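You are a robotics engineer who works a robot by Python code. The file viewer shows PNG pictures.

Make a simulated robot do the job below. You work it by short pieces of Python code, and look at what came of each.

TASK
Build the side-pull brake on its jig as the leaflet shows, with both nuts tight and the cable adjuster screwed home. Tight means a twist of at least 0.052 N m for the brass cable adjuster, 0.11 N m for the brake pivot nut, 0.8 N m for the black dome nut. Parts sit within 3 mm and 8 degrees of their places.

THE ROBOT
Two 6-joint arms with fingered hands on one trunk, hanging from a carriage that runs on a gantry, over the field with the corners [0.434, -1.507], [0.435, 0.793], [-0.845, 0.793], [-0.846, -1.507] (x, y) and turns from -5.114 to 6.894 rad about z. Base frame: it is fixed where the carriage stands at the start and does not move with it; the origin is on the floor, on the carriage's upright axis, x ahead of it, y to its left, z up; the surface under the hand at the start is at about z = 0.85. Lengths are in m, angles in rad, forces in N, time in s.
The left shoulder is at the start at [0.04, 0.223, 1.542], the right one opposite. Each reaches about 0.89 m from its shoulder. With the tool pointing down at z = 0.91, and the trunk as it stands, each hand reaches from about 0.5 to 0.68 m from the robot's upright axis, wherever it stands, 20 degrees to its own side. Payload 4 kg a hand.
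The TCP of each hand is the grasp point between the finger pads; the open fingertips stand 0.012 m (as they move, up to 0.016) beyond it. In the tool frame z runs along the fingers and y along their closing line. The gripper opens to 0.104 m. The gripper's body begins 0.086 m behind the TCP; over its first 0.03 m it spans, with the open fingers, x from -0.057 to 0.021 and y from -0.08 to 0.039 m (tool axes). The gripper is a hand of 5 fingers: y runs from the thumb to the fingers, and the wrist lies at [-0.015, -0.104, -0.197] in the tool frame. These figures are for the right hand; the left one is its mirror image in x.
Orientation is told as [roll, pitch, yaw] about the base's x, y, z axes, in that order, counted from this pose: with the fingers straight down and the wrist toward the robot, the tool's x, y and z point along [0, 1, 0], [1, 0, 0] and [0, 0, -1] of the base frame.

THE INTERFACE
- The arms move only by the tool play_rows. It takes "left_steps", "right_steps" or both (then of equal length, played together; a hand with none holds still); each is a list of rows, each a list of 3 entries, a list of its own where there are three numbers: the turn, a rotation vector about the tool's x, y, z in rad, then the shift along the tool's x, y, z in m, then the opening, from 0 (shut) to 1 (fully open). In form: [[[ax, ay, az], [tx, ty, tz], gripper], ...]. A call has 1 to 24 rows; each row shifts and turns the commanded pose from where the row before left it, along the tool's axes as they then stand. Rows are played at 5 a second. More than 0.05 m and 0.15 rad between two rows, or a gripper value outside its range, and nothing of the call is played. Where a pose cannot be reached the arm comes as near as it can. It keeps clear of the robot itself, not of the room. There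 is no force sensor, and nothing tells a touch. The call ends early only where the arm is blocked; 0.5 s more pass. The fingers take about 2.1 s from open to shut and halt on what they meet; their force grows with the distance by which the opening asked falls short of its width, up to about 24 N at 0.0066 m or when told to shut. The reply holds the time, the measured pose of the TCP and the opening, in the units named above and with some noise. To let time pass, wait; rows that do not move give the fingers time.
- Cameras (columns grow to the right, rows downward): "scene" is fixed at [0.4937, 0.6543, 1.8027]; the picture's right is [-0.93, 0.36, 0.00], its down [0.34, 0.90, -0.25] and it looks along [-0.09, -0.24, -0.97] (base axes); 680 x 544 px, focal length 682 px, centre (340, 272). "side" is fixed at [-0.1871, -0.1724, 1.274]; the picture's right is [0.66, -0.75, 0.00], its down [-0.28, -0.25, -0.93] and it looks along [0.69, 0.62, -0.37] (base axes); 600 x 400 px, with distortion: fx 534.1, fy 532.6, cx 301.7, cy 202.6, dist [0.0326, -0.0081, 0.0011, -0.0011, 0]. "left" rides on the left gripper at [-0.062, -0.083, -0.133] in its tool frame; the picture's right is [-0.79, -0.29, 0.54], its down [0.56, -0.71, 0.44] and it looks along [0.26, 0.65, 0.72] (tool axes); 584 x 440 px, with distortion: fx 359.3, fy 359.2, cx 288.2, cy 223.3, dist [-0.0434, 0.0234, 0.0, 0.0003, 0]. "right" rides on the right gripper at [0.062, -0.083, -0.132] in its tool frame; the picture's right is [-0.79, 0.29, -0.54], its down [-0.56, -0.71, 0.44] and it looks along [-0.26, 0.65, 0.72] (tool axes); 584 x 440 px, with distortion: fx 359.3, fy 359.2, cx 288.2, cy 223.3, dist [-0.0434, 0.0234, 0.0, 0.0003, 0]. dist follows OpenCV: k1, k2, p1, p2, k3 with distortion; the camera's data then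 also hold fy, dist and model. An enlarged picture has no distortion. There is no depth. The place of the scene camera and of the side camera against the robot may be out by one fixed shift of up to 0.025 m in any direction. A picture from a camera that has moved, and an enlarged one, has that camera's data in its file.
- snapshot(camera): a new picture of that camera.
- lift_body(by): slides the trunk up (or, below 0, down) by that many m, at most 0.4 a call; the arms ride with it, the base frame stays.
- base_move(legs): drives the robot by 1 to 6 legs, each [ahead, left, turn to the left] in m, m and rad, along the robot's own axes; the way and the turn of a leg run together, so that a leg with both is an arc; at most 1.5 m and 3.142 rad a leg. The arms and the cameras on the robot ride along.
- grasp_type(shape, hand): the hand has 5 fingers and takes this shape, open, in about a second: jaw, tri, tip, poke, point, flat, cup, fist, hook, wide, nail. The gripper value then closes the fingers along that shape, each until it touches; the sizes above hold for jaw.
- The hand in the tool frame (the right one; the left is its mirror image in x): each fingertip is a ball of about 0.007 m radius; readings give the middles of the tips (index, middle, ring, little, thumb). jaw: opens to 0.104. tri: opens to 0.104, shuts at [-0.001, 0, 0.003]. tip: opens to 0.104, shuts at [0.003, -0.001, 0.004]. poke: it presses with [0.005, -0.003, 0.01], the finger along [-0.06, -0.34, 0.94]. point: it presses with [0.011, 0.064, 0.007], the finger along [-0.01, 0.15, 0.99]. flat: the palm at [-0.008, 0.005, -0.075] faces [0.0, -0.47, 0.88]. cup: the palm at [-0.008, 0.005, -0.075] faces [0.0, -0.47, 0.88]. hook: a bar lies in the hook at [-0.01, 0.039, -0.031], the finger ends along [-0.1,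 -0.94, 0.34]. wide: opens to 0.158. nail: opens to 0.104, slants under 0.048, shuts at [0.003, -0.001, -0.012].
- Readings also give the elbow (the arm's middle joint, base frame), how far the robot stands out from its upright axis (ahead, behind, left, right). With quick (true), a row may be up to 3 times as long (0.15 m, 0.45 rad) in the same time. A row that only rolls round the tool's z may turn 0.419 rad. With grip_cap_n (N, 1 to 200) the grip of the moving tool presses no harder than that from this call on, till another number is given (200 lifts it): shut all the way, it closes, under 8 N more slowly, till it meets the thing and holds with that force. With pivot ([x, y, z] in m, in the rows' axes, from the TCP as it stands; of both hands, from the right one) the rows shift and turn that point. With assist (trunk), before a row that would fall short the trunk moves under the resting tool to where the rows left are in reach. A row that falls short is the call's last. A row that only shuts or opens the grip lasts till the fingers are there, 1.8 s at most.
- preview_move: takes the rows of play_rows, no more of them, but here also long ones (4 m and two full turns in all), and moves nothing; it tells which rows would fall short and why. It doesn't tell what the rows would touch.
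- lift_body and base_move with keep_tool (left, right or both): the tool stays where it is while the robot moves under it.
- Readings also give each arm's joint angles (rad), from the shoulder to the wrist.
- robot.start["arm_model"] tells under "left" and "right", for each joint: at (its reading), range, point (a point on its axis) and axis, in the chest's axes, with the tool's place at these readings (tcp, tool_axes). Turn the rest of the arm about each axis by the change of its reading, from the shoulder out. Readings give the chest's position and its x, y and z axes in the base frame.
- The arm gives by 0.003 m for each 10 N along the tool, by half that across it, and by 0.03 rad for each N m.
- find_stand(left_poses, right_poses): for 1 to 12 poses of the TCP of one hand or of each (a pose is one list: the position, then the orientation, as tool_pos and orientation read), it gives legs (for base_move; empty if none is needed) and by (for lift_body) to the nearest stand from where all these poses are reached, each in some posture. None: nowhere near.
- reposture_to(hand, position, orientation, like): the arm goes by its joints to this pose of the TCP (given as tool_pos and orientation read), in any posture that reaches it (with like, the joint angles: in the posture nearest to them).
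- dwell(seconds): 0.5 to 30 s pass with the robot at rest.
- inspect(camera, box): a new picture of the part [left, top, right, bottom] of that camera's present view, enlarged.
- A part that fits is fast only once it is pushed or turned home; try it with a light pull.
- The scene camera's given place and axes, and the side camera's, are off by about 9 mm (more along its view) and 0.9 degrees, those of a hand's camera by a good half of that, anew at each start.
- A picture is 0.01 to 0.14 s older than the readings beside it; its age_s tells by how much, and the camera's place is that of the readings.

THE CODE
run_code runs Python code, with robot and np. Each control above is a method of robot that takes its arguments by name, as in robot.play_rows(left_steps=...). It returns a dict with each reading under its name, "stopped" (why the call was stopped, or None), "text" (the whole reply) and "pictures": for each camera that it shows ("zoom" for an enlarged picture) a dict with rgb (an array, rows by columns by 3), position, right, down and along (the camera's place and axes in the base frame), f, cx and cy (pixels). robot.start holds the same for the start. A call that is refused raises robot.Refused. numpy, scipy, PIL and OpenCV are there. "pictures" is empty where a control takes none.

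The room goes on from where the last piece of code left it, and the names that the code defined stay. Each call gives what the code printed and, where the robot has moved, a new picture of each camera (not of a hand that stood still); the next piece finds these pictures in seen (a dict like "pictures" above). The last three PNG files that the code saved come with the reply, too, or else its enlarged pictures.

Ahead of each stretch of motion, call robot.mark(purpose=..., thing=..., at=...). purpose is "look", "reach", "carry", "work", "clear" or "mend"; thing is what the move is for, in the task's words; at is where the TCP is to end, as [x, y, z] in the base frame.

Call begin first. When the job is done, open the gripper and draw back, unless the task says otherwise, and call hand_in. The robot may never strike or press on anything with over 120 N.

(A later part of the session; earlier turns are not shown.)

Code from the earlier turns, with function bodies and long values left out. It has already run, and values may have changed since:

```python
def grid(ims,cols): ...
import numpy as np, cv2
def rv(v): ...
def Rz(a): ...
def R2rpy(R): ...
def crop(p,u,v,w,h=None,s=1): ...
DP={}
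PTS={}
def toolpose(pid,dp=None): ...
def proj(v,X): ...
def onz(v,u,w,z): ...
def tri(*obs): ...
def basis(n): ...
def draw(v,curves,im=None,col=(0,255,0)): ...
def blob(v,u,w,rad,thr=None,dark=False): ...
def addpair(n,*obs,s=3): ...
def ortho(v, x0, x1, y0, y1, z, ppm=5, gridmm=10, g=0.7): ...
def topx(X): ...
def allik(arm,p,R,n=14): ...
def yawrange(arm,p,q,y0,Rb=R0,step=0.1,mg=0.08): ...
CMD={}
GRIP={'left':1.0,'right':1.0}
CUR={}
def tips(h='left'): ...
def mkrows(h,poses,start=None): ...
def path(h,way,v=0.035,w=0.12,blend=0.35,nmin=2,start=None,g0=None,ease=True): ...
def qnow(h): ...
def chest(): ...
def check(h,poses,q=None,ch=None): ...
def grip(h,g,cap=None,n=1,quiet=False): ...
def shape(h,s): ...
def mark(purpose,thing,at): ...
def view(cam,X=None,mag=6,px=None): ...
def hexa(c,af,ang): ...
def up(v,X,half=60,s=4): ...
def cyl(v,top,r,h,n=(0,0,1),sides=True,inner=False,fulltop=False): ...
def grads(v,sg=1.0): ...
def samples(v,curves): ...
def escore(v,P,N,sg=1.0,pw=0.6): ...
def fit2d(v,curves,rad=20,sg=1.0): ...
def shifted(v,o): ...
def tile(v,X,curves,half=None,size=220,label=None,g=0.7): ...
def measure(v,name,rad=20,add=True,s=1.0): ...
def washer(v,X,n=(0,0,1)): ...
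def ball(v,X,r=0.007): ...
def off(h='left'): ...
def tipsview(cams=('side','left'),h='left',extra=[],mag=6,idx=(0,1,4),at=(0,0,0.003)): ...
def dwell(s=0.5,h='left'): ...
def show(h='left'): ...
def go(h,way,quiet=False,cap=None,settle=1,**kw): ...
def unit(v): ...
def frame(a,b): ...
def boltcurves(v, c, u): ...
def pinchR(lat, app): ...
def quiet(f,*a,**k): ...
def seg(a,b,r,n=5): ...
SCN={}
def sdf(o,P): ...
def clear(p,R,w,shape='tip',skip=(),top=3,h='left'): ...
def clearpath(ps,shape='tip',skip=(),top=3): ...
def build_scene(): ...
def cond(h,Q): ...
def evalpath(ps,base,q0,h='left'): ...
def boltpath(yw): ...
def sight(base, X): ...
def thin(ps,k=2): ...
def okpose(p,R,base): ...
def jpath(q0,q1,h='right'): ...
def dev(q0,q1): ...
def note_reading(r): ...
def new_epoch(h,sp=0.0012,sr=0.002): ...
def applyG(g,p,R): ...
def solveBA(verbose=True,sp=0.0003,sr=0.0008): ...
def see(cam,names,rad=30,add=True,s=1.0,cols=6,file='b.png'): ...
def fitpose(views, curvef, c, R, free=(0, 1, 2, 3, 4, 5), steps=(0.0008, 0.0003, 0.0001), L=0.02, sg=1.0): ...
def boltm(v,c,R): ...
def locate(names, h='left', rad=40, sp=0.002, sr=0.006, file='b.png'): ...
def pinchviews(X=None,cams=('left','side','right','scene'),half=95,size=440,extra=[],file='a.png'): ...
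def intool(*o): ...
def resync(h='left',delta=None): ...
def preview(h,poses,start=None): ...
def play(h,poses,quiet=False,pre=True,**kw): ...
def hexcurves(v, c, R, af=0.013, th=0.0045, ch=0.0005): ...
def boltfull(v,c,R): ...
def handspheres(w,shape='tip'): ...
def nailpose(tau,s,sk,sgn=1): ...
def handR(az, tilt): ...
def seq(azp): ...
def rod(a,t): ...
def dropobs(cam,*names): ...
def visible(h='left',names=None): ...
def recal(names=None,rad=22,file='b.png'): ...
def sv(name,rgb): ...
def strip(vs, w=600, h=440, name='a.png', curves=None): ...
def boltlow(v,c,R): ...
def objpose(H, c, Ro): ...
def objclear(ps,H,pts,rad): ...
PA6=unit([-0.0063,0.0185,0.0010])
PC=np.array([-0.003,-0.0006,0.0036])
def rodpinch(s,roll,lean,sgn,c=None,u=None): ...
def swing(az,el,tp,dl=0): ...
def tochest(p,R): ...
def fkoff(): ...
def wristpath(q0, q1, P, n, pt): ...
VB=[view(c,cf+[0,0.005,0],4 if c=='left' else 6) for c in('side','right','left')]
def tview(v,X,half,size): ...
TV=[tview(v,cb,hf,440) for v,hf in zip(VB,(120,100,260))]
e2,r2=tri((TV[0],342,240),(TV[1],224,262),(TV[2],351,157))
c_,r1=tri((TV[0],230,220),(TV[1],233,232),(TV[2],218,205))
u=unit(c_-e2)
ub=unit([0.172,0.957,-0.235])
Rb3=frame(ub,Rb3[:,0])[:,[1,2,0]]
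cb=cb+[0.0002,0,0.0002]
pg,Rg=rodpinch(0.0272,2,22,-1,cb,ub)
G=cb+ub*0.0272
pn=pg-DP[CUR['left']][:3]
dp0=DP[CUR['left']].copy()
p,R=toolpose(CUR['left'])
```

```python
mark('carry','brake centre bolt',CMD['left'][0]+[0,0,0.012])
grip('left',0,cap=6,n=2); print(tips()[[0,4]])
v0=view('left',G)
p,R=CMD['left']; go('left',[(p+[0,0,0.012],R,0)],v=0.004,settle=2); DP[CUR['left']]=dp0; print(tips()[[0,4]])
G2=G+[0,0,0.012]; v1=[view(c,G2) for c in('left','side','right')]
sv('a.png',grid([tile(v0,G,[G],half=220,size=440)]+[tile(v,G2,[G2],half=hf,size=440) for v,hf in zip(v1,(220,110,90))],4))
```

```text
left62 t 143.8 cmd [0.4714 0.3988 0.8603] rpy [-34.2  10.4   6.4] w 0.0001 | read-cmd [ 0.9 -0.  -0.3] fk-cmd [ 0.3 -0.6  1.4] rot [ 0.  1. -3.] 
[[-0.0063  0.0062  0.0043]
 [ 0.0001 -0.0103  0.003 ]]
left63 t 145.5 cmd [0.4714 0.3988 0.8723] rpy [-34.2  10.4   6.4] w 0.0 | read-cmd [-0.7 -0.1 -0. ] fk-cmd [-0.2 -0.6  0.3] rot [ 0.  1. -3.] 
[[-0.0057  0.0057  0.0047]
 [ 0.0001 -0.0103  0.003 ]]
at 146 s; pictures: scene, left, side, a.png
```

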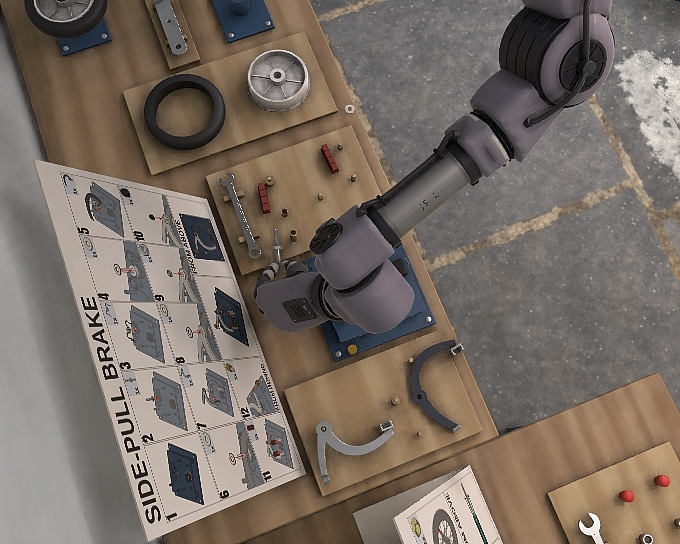

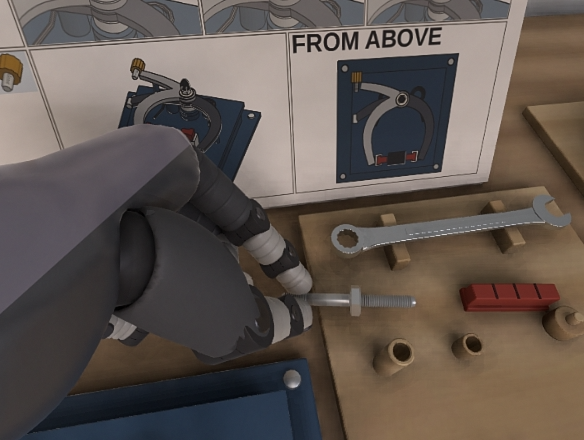

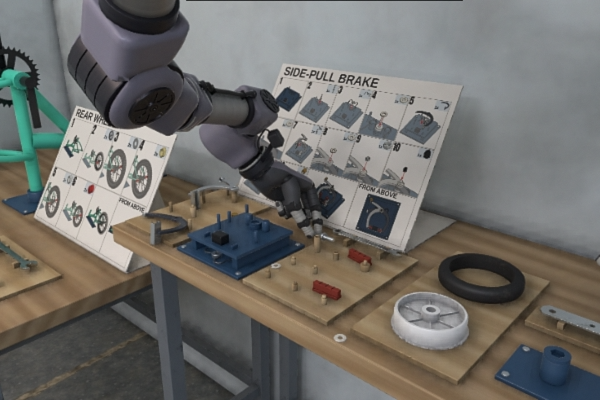

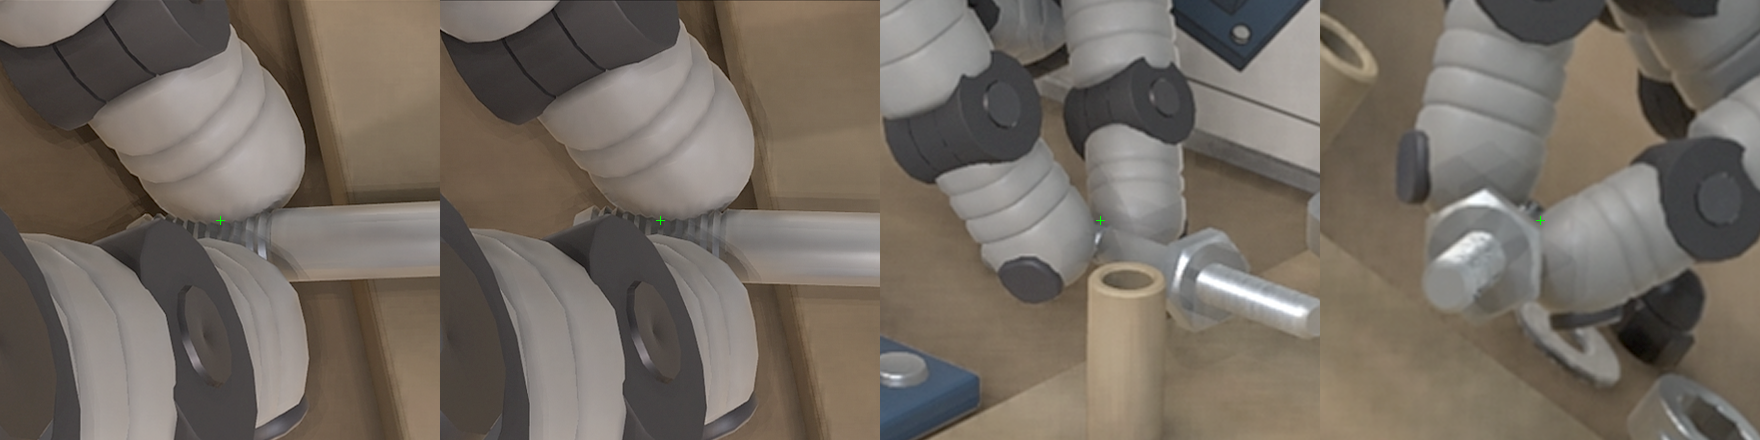

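```python
p,R=CMD['left']; Pn=p+R@PC; aw=R@PA6
def about(P,ang,yaw=0):
    Rn=Rz(yaw)@rv(aw*np.radians(ang))@R; return (np.asarray(P)-Rn@PC,Rn,0)
print(np.degrees(R2rpy(about(Pn,70)[1])))
ps=path('left',[about(Pn+[0,0,0.025],15),about([0.462,0.40,0.935],45),about([0.452,0.41,0.955],70)],v=0.012,w=0.12,blend=0.5)
ck=check('left',ps); print(len(ps),ck[0][-1],ck[0][:,4].max())
mark('carry','brake centre bolt',ps[-1][0])
play('left',ps+[ps[-1]]*3); print(tips()[[0,4]])
p,R=toolpose(CUR['left']); Pn=p+R@PC
VB=strip([view(c,Pn-[0,0,0.027],3.5 if c=='left' else 6) for c in('side','right','left')],curves=lambda v:[Pn])
```

```text
[ 32.8003 -10.944    3.4085]
13 [-0.322   0.3776  1.7915 -0.4765 -0.7658  0.3868] -0.7658221773964072
left64 t 148.8 cmd [0.4517 0.4106 0.9597] rpy [ 32.9 -10.9   3.6] w 0.0 | read-cmd [-0.2 -0.6  0.1] fk-cmd [ 1.1 -1.8  0.7] rot [2. 0. 3.] 
[[-0.0065  0.0031  0.0036]
 [ 0.0011 -0.007   0.0025]]
at 149 s; pictures: scene, left, side, a.png
```

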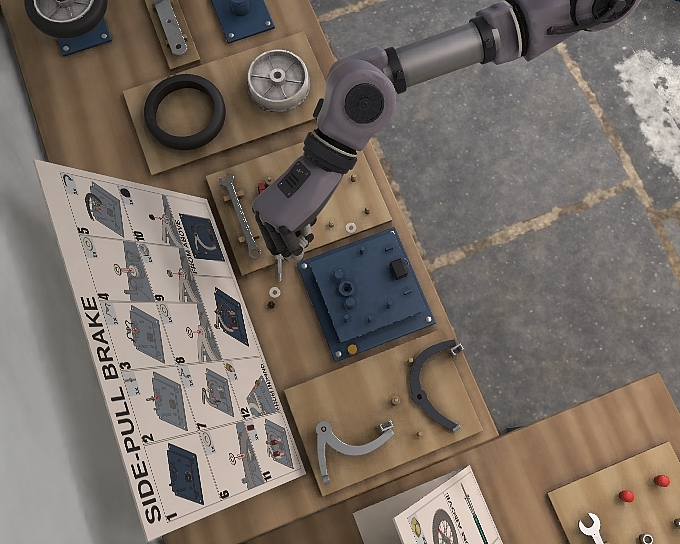

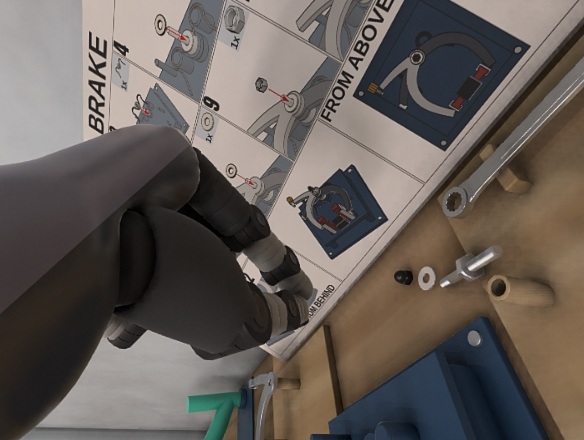

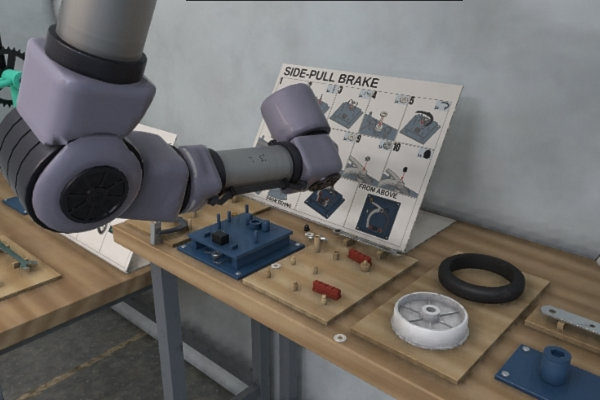

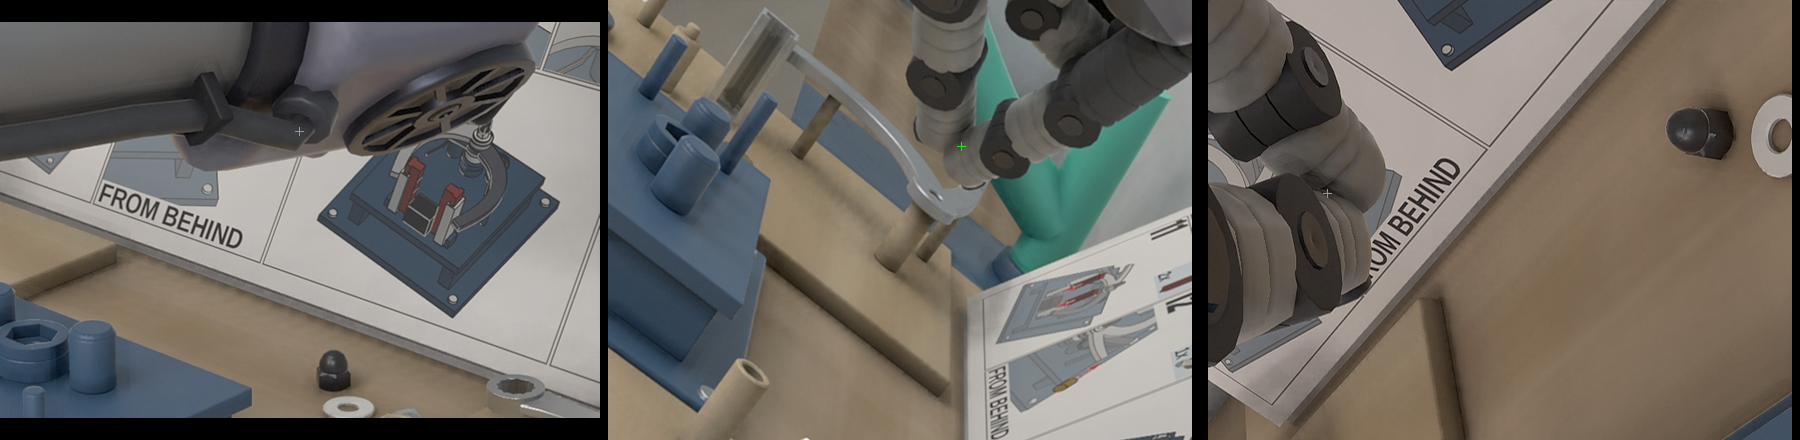

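```python
import inspect as _ins
for c in ['scene','side','left','right']:
    r=robot.snapshot(camera=c); p=r['pictures'][c]
    globals()['im_'+c]=p['rgb']
from PIL import Image
Image.fromarray(im_scene).resize((1360,1088),Image.BICUBIC).save('a.png')
Image.fromarray(np.hstack([im_left,im_right])).save('b.png')
X=np.array([0.467,0.385,0.862])
vs=[view(c,X,6) for c in ['scene','side','left']]
strip(vs,name='c.png')
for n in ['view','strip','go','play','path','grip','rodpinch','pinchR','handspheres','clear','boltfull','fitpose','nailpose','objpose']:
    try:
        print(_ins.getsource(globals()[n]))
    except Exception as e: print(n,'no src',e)
```

```text
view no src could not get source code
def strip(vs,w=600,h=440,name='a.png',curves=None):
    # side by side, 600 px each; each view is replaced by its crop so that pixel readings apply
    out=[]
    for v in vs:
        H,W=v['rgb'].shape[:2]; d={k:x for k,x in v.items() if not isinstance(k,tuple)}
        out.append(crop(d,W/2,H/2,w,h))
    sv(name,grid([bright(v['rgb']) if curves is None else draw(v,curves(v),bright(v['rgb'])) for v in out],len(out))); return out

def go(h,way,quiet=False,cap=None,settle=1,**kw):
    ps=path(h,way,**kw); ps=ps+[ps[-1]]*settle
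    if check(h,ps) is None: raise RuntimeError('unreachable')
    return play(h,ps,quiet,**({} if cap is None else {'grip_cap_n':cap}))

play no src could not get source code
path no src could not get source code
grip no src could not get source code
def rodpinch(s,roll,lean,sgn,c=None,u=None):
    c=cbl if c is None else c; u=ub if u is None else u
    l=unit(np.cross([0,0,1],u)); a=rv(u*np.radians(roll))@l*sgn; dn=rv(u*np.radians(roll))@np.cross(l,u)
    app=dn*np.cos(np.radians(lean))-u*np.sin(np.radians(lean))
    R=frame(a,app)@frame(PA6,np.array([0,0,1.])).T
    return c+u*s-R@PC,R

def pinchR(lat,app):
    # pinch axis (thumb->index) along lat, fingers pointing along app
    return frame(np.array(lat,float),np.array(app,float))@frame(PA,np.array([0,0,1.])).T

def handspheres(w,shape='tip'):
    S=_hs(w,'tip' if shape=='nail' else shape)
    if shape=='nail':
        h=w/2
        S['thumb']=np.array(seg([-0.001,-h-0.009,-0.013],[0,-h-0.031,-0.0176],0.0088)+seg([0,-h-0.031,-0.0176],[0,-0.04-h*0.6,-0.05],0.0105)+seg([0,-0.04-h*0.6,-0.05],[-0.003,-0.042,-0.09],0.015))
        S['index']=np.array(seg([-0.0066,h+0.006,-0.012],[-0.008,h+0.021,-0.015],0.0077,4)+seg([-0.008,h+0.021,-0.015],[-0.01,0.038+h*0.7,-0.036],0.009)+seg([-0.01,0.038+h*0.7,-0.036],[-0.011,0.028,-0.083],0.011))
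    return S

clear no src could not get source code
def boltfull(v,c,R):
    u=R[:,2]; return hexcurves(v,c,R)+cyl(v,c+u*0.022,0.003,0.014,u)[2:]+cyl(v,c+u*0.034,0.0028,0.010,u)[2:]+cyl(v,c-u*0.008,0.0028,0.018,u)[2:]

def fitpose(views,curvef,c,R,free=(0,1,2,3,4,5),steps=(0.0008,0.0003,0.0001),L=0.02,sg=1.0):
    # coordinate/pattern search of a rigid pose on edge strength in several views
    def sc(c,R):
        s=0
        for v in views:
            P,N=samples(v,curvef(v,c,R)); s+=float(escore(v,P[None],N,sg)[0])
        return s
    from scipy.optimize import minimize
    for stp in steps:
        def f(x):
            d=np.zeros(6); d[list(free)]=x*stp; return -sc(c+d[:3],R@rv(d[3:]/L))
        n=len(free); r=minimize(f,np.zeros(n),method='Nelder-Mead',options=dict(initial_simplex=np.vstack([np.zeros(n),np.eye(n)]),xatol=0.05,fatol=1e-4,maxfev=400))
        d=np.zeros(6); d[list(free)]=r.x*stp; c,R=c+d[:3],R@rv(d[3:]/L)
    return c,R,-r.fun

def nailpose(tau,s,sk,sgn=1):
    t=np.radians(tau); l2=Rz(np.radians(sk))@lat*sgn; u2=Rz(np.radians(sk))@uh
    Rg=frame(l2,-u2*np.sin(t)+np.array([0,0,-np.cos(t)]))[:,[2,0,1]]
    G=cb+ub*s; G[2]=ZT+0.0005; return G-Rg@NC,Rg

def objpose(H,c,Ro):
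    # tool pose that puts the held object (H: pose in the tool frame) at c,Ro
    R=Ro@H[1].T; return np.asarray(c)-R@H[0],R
at 149 s; pictures: a.png, b.png, c.png
```

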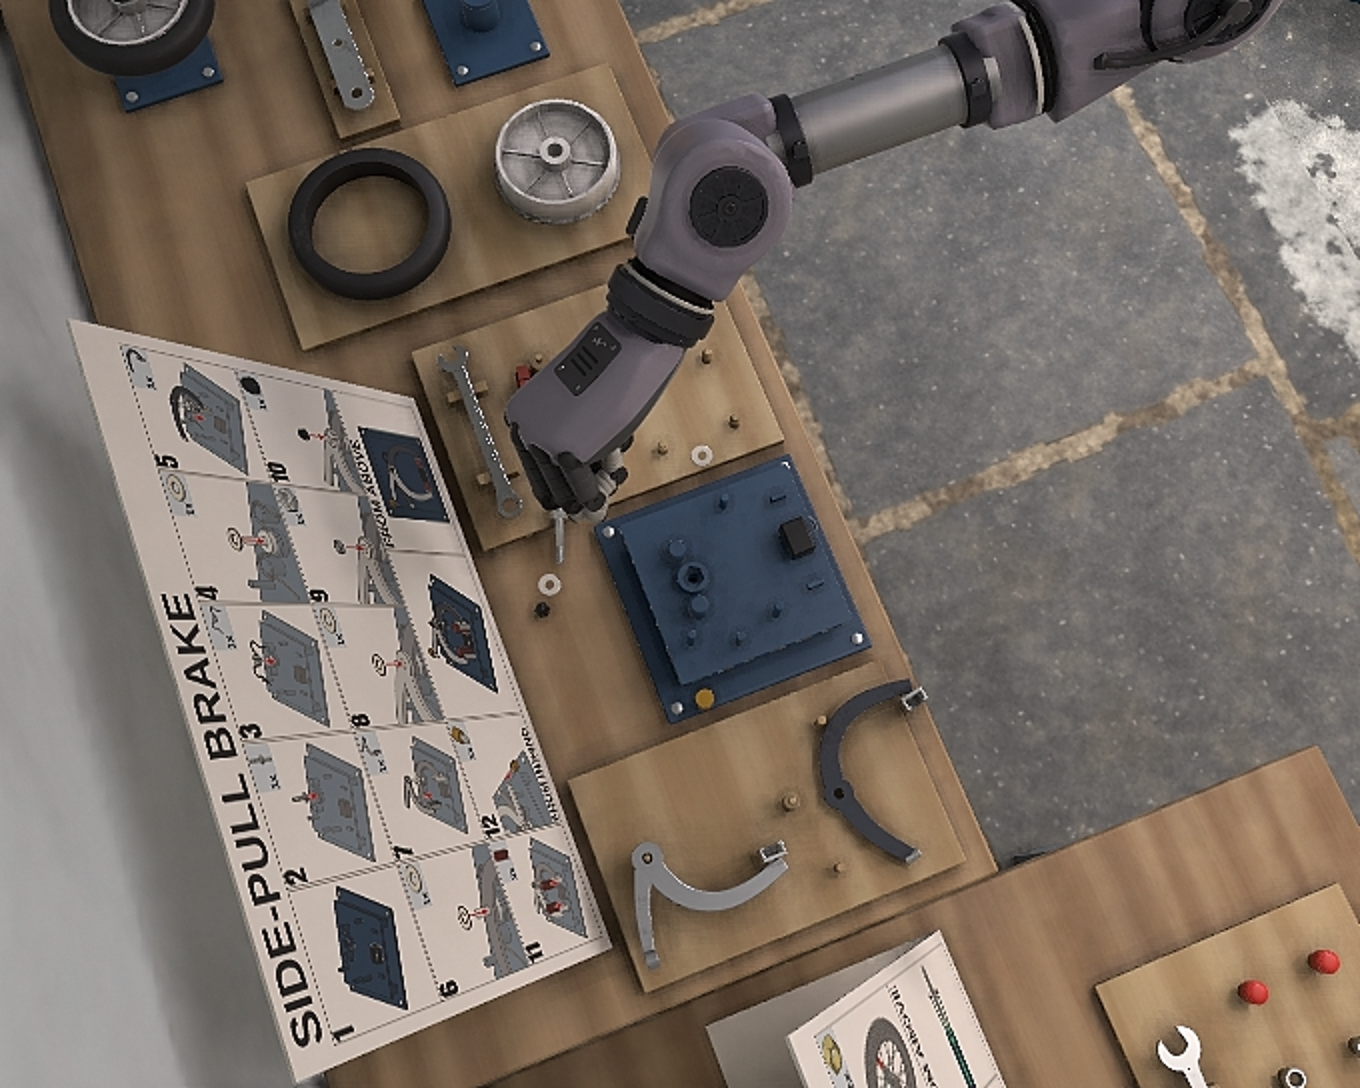

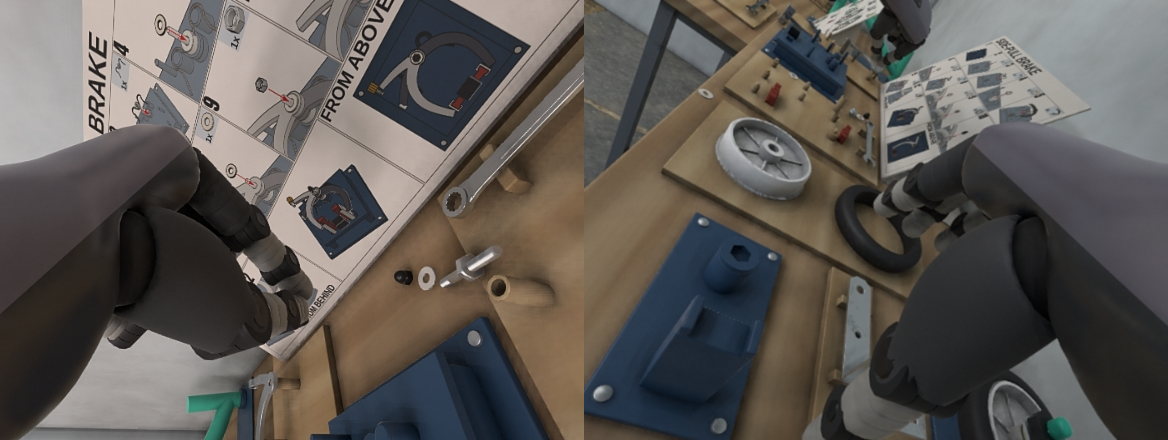

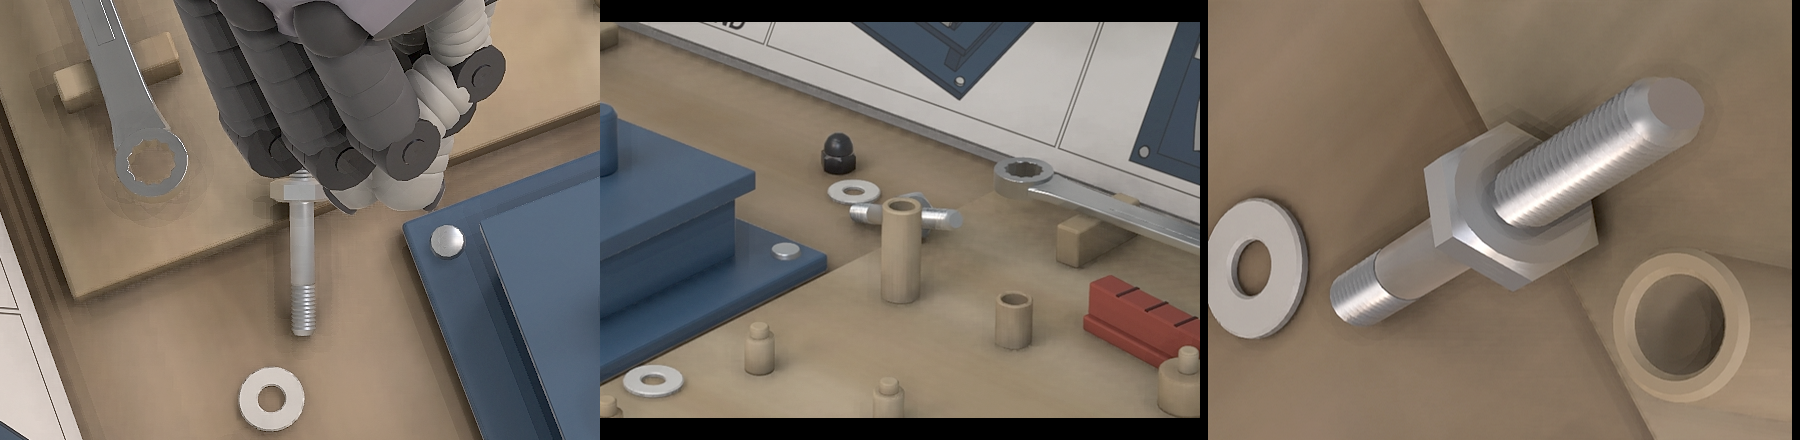

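```python
S=strip(vs,name='c.png')
# clicks: upper end (tip), lower end face centre
up=tri((S[0],303,334),(S[1],852-600,212),(S[2],1352-1200,305)); print('up',up)
lo=tri((S[1],956-600,219),(S[2],1675-1200,113)); print('lo',lo)
```

```text
up (array([0.4754, 0.4102, 0.8533]), array([0.82, 0.44, 0.4 ]))
lo (array([0.4544, 0.3555, 0.876 ]), array([0.93, 0.93]))
at 149 s; pictures: c.png
```

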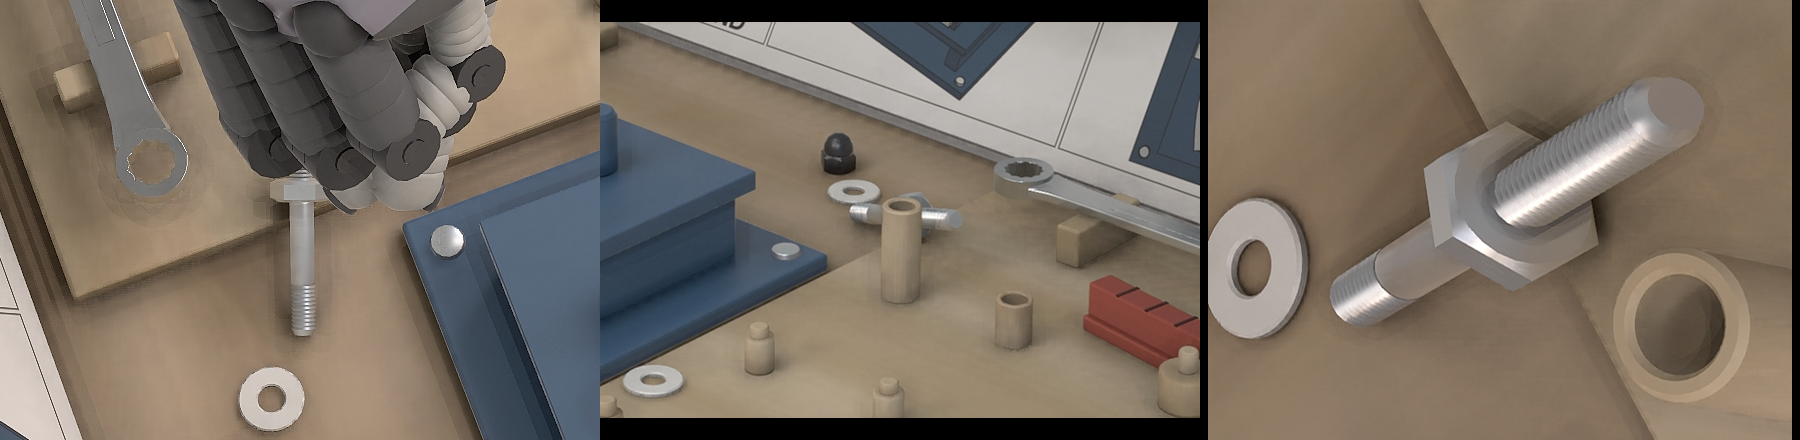

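```python
u0=unit(up[0]-lo[0]); print(np.linalg.norm(up[0]-lo[0]),u0, np.degrees(np.arcsin(u0[2])), np.degrees(np.arctan2(u0[1],u0[0])))
c0=lo[0]+u0*0.0278
print(c0)
best=[]
l0=unit(np.cross([0,0,1],u0))
for roll in range(0,60,10):
    a=rv(u0*np.radians(roll))@l0
    Rb=np.column_stack([a,np.cross(u0,a),u0])
    c,Rf,s=fitpose([S[2],S[0],S[1]],boltfull,c0,Rb)
    best.append((s,c,Rf)); 
    uu=Rf[:,2]; ll=unit(np.cross([0,0,1],uu))
    print(roll,round(s,2),c.round(4),uu.round(3),np.degrees(np.arctan2(Rf[:,0]@np.cross(uu,ll),Rf[:,0]@ll)).round(1))
s,cB,RB=max(best,key=lambda t:t[0])
strip(S,name='a.png',curves=lambda v:boltfull(v,cB,RB))
```

```text
0.06284472213561894 [ 0.3337  0.8705 -0.3617] -21.20238504414213 69.02561867386069
[0.4637 0.3797 0.866 ]
0 1.82 [0.4637 0.3799 0.8659] [ 0.332  0.874 -0.355] 0.3
10 1.75 [0.4637 0.38   0.8659] [ 0.332  0.874 -0.355] 7.9
20 1.71 [0.4637 0.3802 0.8659] [ 0.332  0.874 -0.355] 19.4
30 1.72 [0.4637 0.38   0.866 ] [ 0.332  0.874 -0.355] 37.2
40 1.72 [0.4637 0.3802 0.8659] [ 0.332  0.874 -0.356] 40.2
50 1.82 [0.4637 0.3799 0.8659] [ 0.332  0.874 -0.355] 60.3
at 149 s; pictures: a.png
```

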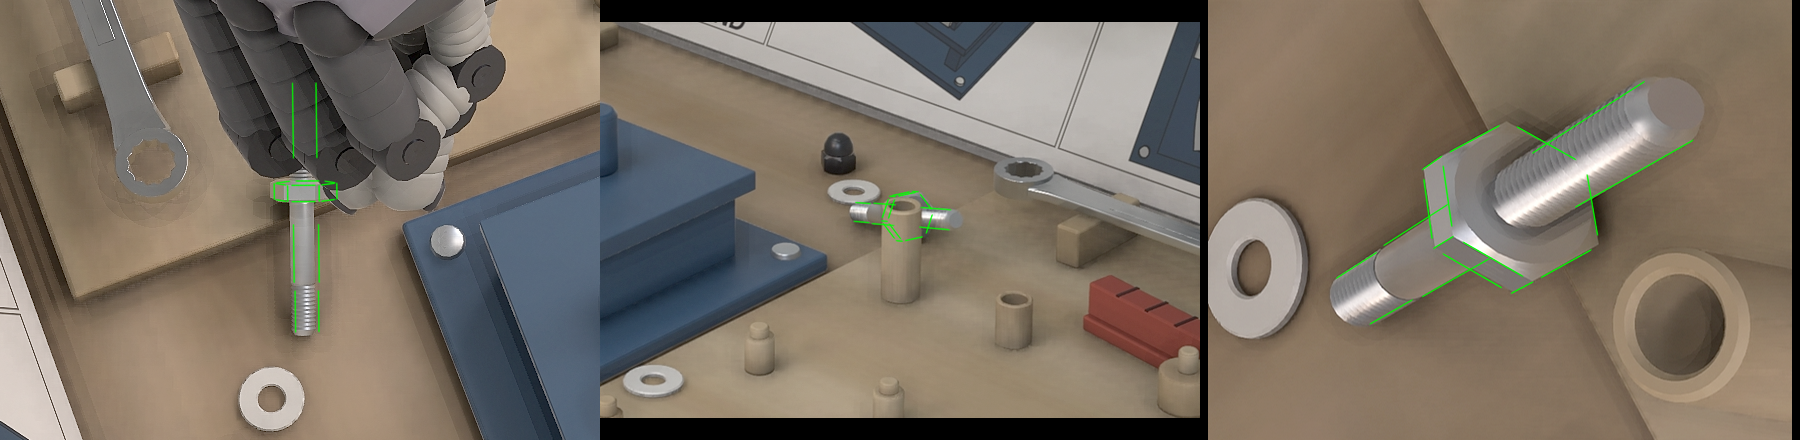

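```python
uB=RB[:,2].copy(); lB=unit(np.cross([0,0,1],uB)); mB=np.cross(uB,lB)
print(uB,lB,mB)
for w in [0.006,0.010,0.013,0.015,0.020,0.024]:
    Hs=handspheres(w,'tip'); print(w,Hs['thumb'][0].round(4),Hs['index'][0].round(4))
print(Hs.keys())
for k in Hs: print(k,np.array(Hs[k]).round(3)[[0,-1]].tolist())
print(tips('left'))
print(CMD['left'] if isinstance(CMD,dict) else CMD, GRIP)
print(SCN['trayA'],SCN['deck'],SCN['base'])
# tray edge from the left camera picture
for px in [(1420-1200,2),(1500-1200,120),(1690-1200,430),(1610-1200,300)]:
    print(onz(S[2],px[0],px[1],0.859).round(4))
for px in [(80,296),(270,212)]:
    print(onz(S[0],px[0],px[1],0.859).round(4))
```

```text
[ 0.3324  0.8737 -0.3551] [-0.9347  0.3555  0.    ] [0.1263 0.3319 0.9348]
0.006 [ 0.     -0.011   0.003   0.0085] [-0.007   0.01    0.004   0.0075]
0.01 [ 0.     -0.013   0.003   0.0085] [-0.007   0.012   0.004   0.0075]
0.013 [ 0.     -0.0145  0.003   0.0085] [-0.007   0.0135  0.004   0.0075]
0.015 [ 0.     -0.0155  0.003   0.0085] [-0.007   0.0145  0.004   0.0075]
0.02 [ 0.     -0.018   0.003   0.0085] [-0.007   0.017   0.004   0.0075]
0.024 [ 0.     -0.02    0.003   0.0085] [-0.007   0.019   0.004   0.0075]
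dict_keys(['index', 'thumb', 'middle', 'ring', 'little', 'palm', 'cam', 'wrist'])
index [[-0.007, 0.019, 0.004, 0.008], [-0.011, 0.028, -0.083, 0.011]]
thumb [[0.0, -0.02, 0.003, 0.008], [-0.003, -0.042, -0.09, 0.015]]
middle [[0.011, 0.028, -0.083, 0.011], [0.01, -0.004, -0.046, 0.009]]
ring [[0.03, 0.026, -0.087, 0.011], [0.026, -0.008, -0.055, 0.009]]
little [[0.047, 0.02, -0.093, 0.011], [0.042, -0.01, -0.062, 0.009]]
palm [[-0.004, 0.021, -0.095, 0.018], [0.04, -0.055, -0.13, 0.018]]
cam [[-0.068, -0.093, -0.143, 0.026], [-0.068, -0.093, -0.143, 0.026]]
wrist [[0.015, -0.104, -0.197, 0.058], [0.015, -0.066, -0.146, 0.042]]
[[-0.0065  0.0031  0.0036]
 [ 0.0105 -0.0018 -0.0588]
 [ 0.0272 -0.0037 -0.0661]
 [ 0.0435 -0.0071 -0.071 ]
 [ 0.0011 -0.007   0.0025]]
(array([0.4517, 0.4106, 0.9597]), array([[-0.1526,  0.98  ,  0.1271],
       [ 0.8329,  0.0584,  0.5502],
       [ 0.5319,  0.1898, -0.8253]])) {'left': 0.0, 'right': 1.0}
('box', [0.29, 0.205, 0.85], [0.525, 0.383, 0.8589]) ('box', [np.float64(0.3007464435564934), np.float64(0.4067521387906265), np.float64(0.8789958704792601)], [np.float64(0.4287464435564934), np.float64(0.5292521387906265), np.float64(0.8839958704792601)]) ('box', [0.2897, 0.394, 0.85], [0.4437, 0.548, 0.8565])
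[0.4926 0.3825 0.859 ]
[0.4761 0.381  0.859 ]
[0.4414 0.3794 0.859 ]
[0.4548 0.38   0.859 ]
[0.5228 0.3831 0.859 ]
[0.4732 0.3798 0.859 ]
at 149 s; pictures: none, as the robot has not moved
```

```python
SCN['trayA']=('box',[0.29,0.205,0.85],[0.525,0.3803,0.859])
T15=np.array([0.0003,-0.0155,0.003]); I15=np.array([-0.0064,0.0145,0.004])
PA15=unit(I15-T15); PC15=T15+PA15*(0.0083+0.0075)
print(PA15,PC15)
def colpinch(lean,roll=4.5,dm=0.0009,ds=0.0):
    a=-lB*np.cos(np.radians(roll))+mB*np.sin(np.radians(roll))
    uh_=unit(uB*[1,1,0]); app=-uh_*np.sin(np.radians(lean))+np.array([0,0,-np.cos(np.radians(lean))])
    R=frame(a,app)@frame(PA15,np.array([0,0,1.])).T
    return cB+mB*dm+uB*ds-R@PC15,R
for lean in [-20,-10,0,10,20,25,30,35]:
    p,R=colpinch(lean)
    print(lean,np.degrees(R2rpy(R)).round(0),p.round(4),clear(p,R,0.021,'tip',top=5))
    try:
        print('   ',np.round(check('left',path('left',[(p,R,0.2)])),2))
    except Exception as e: print('   ',e)
```

```text
[-0.2178  0.9754  0.0325] [-0.0031 -0.0001  0.0035]
-20 [ 18. -10.  -8.] [0.4634 0.3821 0.871 ] [(-1.7, 'index', 'ring'), (-0.6, 'thumb', 'trayA'), (1.7, 'index', 'trayA'), (3.7, 'thumb', 'base'), (5.2, 'thumb', 'table')]
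    setting an array element with a sequence. The requested array has an inhomogeneous shape after 1 dimensions. The detected shape was (2,) + inhomogeneous part.
-10 [ 9. -8. -7.] [0.4637 0.3828 0.8707] [(-1.1, 'index', 'ring'), (-0.5, 'thumb', 'trayA'), (1.7, 'index', 'trayA'), (3.9, 'thumb', 'base'), (5.3, 'thumb', 'table')]
    setting an array element with a sequence. The requested array has an inhomogeneous shape after 1 dimensions. The detected shape was (2,) + inhomogeneous part.
0 [-1. -6. -7.] [0.4639 0.3834 0.8702] [(-0.4, 'index', 'ring'), (-0.4, 'thumb', 'trayA'), (1.7, 'index', 'trayA'), (4.0, 'thumb', 'base'), (5.5, 'thumb', 'table')]
    setting an array element with a sequence. The requested array has an inhomogeneous shape after 1 dimensions. The detected shape was (2,) + inhomogeneous part.
10 [-11.  -4.  -6.] [0.4641 0.3839 0.8696] [(-0.3, 'thumb', 'trayA'), (0.2, 'index', 'ring'), (1.7, 'index', 'trayA'), (4.1, 'thumb', 'base'), (5.7, 'thumb', 'table')]
    setting an array element with a sequence. The requested array has an inhomogeneous shape after 1 dimensions. The detected shape was (2,) + inhomogeneous part.
20 [-21.  -2.  -7.] [0.4643 0.3843 0.8689] [(-0.1, 'thumb', 'trayA'), (0.9, 'index', 'ring'), (1.7, 'index', 'trayA'), (4.2, 'thumb', 'base'), (4.9, 'thumb', 'deck')]
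    setting an array element with a sequence. The requested array has an inhomogeneous shape after 1 dimensions. The detected shape was (2,) + inhomogeneous part.
25 [-26.  -0.  -7.] [0.4644 0.3845 0.8686] [(-0.0, 'thumb', 'trayA'), (1.3, 'index', 'ring'), (1.7, 'index', 'trayA'), (3.7, 'thumb', 'deck'), (4.3, 'thumb', 'base')]
    setting an array element with a sequence. The requested array has an inhomogeneous shape after 1 dimensions. The detected shape was (2,) + inhomogeneous part.
30 [-31.   1.  -7.] [0.4645 0.3846 0.8682] [(0.1, 'thumb', 'trayA'), (1.6, 'index', 'ring'), (1.6, 'index', 'trayA'), (2.8, 'thumb', 'deck'), (4.3, 'thumb', 'base')]
    setting an array element with a sequence. The requested array has an inhomogeneous shape after 1 dimensions. The detected shape was (2,) + inhomogeneous part.
35 [-36.   2.  -8.] [0.4645 0.3847 0.8678] [(0.1, 'thumb', 'trayA'), (1.6, 'index', 'trayA'), (1.9, 'index', 'ring'), (2.2, 'thumb', 'deck'), (4.3, 'thumb', 'base')]
    setting an array element with a sequence. The requested array has an inhomogeneous shape after 1 dimensions. The detected shape was (2,) + inhomogeneous part.
at 149 s; pictures: none, as the robot has not moved
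```

```python
print(SCN['ring'],SCN['wrench'])
for lean in [20,30,35,40,45,50,55,60]:
    p,R=colpinch(lean)
    print(lean,np.degrees(R2rpy(R)).round(0),p.round(4),clear(p,R,0.021,'tip',top=5,skip=('trayA','base','table')))
    try:
        q=check('left',path('left',[(p,R,0.2)])); print('   ',q)
    except Exception as e: print('   ',e)
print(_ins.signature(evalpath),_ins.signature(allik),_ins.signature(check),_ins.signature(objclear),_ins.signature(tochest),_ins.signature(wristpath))
print(qnow('left'))
```

```text
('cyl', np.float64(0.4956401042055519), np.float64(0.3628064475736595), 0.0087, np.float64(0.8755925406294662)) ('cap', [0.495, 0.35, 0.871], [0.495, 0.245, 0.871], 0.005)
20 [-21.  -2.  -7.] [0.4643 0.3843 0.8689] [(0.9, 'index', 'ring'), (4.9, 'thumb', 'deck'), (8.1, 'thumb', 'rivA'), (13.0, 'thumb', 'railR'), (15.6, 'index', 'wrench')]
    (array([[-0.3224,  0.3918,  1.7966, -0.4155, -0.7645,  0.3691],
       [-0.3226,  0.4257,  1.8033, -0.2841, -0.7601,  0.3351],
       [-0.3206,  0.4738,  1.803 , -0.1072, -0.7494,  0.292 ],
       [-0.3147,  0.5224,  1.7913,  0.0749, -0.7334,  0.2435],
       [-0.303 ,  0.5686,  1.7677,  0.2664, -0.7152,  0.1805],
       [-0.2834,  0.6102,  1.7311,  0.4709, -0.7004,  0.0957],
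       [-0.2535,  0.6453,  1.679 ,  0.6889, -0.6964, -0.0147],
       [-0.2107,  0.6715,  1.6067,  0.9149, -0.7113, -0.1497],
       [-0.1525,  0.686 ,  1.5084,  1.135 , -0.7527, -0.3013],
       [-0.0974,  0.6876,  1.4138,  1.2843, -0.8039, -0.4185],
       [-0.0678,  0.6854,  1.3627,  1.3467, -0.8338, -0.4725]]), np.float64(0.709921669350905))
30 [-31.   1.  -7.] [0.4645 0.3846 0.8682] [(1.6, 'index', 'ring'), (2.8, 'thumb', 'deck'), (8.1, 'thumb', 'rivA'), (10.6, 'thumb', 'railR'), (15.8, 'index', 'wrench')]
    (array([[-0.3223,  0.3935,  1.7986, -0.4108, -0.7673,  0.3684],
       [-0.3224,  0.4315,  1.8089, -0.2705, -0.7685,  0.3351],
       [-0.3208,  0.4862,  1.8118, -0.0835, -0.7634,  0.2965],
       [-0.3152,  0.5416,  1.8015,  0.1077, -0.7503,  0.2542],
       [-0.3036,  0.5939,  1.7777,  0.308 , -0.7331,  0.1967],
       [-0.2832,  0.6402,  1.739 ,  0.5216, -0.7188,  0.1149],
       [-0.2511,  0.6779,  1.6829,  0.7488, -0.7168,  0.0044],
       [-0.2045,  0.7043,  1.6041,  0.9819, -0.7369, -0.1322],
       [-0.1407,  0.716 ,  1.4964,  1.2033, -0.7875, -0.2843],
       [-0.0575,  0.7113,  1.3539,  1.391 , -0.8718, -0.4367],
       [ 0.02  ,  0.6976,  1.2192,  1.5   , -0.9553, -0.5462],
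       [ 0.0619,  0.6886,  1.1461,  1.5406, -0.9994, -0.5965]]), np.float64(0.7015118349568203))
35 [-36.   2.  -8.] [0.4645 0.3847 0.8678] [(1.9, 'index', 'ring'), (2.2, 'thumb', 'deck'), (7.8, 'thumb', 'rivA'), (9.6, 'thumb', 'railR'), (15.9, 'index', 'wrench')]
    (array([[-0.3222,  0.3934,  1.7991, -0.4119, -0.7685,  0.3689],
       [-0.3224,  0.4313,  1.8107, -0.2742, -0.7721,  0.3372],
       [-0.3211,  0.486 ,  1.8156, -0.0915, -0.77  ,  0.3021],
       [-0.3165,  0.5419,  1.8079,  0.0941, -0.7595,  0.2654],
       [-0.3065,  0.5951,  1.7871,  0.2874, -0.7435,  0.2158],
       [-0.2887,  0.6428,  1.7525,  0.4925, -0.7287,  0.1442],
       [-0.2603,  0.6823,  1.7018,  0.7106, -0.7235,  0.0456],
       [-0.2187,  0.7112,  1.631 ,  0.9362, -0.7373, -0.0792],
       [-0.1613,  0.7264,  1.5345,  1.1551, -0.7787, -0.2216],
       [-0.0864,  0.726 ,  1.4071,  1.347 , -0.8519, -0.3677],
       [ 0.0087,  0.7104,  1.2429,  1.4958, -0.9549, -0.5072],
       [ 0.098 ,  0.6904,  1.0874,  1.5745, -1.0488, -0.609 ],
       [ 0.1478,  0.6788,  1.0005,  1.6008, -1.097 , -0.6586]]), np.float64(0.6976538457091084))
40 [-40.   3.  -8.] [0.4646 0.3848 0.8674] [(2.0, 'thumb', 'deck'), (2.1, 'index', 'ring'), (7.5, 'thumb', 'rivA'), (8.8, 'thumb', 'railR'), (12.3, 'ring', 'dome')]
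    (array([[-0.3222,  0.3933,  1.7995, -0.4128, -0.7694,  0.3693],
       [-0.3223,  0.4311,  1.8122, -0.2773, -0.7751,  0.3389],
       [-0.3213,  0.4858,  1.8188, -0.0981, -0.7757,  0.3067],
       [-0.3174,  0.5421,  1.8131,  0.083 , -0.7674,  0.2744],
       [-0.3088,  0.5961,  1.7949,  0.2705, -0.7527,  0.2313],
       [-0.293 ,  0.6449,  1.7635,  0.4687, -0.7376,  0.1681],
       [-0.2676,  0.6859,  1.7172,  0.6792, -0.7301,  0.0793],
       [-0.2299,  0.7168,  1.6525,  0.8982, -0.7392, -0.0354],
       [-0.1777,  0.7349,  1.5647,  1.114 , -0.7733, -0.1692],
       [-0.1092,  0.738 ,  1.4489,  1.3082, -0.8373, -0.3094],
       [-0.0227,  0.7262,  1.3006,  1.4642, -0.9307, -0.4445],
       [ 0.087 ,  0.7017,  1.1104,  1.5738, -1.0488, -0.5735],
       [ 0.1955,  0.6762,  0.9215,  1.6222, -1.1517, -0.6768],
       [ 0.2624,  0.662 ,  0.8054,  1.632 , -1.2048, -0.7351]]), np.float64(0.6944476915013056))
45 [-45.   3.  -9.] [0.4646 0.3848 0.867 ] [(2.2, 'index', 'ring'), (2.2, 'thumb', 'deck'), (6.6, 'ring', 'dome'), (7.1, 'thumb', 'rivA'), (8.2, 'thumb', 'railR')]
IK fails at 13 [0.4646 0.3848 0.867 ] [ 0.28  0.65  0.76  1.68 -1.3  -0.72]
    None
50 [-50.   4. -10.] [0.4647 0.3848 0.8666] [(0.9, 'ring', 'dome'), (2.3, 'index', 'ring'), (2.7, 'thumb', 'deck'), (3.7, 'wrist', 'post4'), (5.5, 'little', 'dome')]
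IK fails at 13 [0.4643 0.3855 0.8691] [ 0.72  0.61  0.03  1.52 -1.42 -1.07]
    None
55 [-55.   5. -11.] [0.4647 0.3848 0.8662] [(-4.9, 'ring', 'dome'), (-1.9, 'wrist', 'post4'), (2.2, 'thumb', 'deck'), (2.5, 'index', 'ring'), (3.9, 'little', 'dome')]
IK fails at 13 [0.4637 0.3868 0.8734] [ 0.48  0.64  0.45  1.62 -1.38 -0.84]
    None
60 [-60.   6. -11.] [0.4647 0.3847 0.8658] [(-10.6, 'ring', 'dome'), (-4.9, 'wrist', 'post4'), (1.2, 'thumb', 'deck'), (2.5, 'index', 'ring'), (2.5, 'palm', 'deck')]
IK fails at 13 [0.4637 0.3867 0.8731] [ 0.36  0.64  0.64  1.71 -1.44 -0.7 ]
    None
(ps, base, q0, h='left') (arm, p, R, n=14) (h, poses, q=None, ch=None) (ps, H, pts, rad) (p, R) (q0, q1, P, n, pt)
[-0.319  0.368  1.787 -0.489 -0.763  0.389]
at 149 s; pictures: none, as the robot has not moved
```

```python
pG,RG=colpinch(33)
way=[(pG+[0,0,0.05],RG,0.205),(pG+[0,0,0.011],RG,0.205)]
ps=path('left',way,v=0.03,w=0.13)
print(len(ps),clearpath(ps,'tip',top=5))
mark('mend','centre bolt',pG)
r=go('left',way,v=0.03,w=0.13,cap=200,settle=3)
print(tips('left'))
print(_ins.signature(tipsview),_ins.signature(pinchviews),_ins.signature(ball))
vs=[view(c,cB,5 if c!='left' else 4) for c in ['scene','side','left']]
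S=strip(vs,name='a.png',curves=lambda v:boltfull(v,cB,RB))
```

```text
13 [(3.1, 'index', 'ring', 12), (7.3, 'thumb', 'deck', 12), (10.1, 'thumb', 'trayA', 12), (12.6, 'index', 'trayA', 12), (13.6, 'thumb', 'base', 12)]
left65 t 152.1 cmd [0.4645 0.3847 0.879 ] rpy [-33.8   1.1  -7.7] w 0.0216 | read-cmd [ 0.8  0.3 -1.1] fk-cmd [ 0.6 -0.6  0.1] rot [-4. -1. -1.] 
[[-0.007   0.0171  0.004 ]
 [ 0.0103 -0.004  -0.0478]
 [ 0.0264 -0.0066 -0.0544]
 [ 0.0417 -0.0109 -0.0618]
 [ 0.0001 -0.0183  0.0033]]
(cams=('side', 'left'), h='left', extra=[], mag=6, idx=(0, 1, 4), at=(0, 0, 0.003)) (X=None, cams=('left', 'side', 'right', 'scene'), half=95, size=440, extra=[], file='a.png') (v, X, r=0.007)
at 152 s; pictures: scene, left, side, a.png
```

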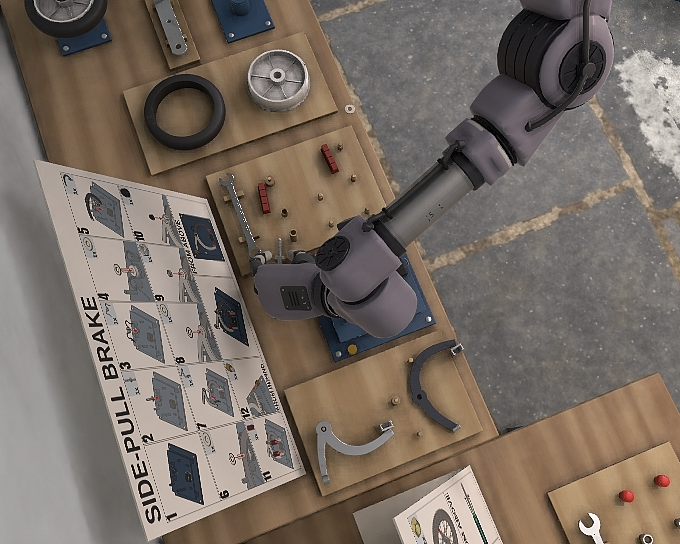

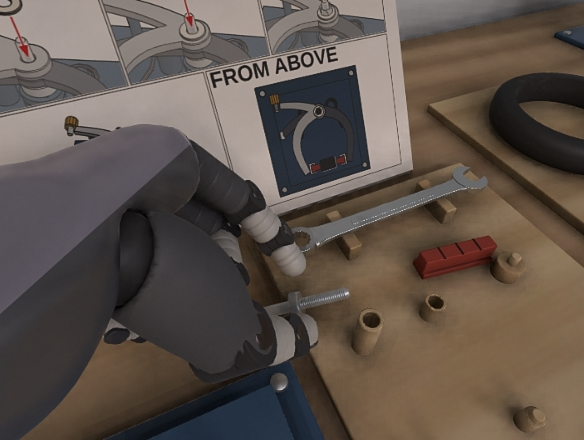

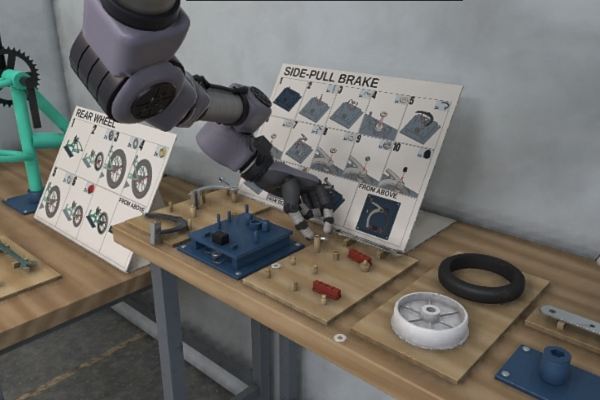

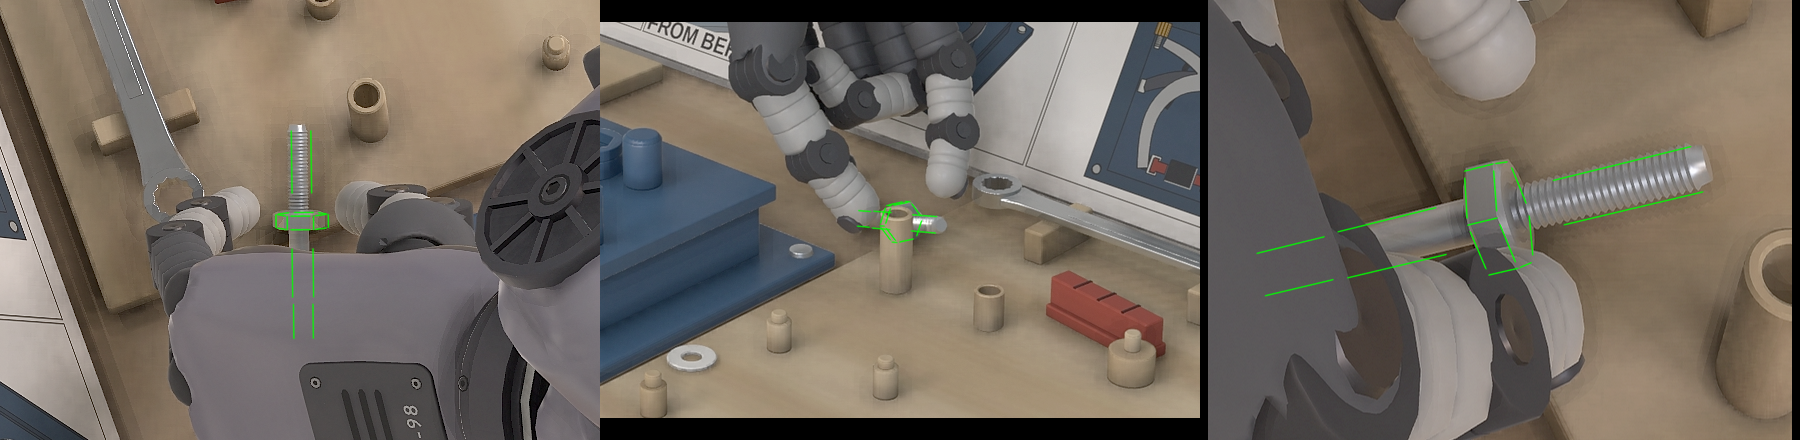

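```python
p,R=CMD['left']; tp=tips('left'); Iw=p+R@tp[0]; Tw=p+R@tp[4]
print(Iw,Tw)
for nm,X in (('I',Iw),('T',Tw)):
    d=X-[0,0,0.011]-cB; print(nm,'l,m,u',np.round([d@lB*1e3,d@mB*1e3,d@uB*1e3],1))
Xm=(Iw+Tw)/2-[0,0,0.003]
vs=[view(c,Xm,6) for c in ['scene','side']]+[view('left',Xm,3.5)]
def big(v,X,half):
    uv=proj(v,X); return tile(v,X,ball(v,Iw,0.007)+ball(v,Tw,0.008),half=half,size=600)
sv('a.png',np.hstack([big(vs[0],Xm,150),big(vs[1],Xm,120),big(vs[2],Xm,200)]))
```

```text
[0.4804 0.3744 0.8791] [0.4461 0.3854 0.8765]
I l,m,u [-17.6   2.4  -0. ]
T l,m,u [18.4 -0.8 -0.9]
at 152 s; pictures: a.png
```

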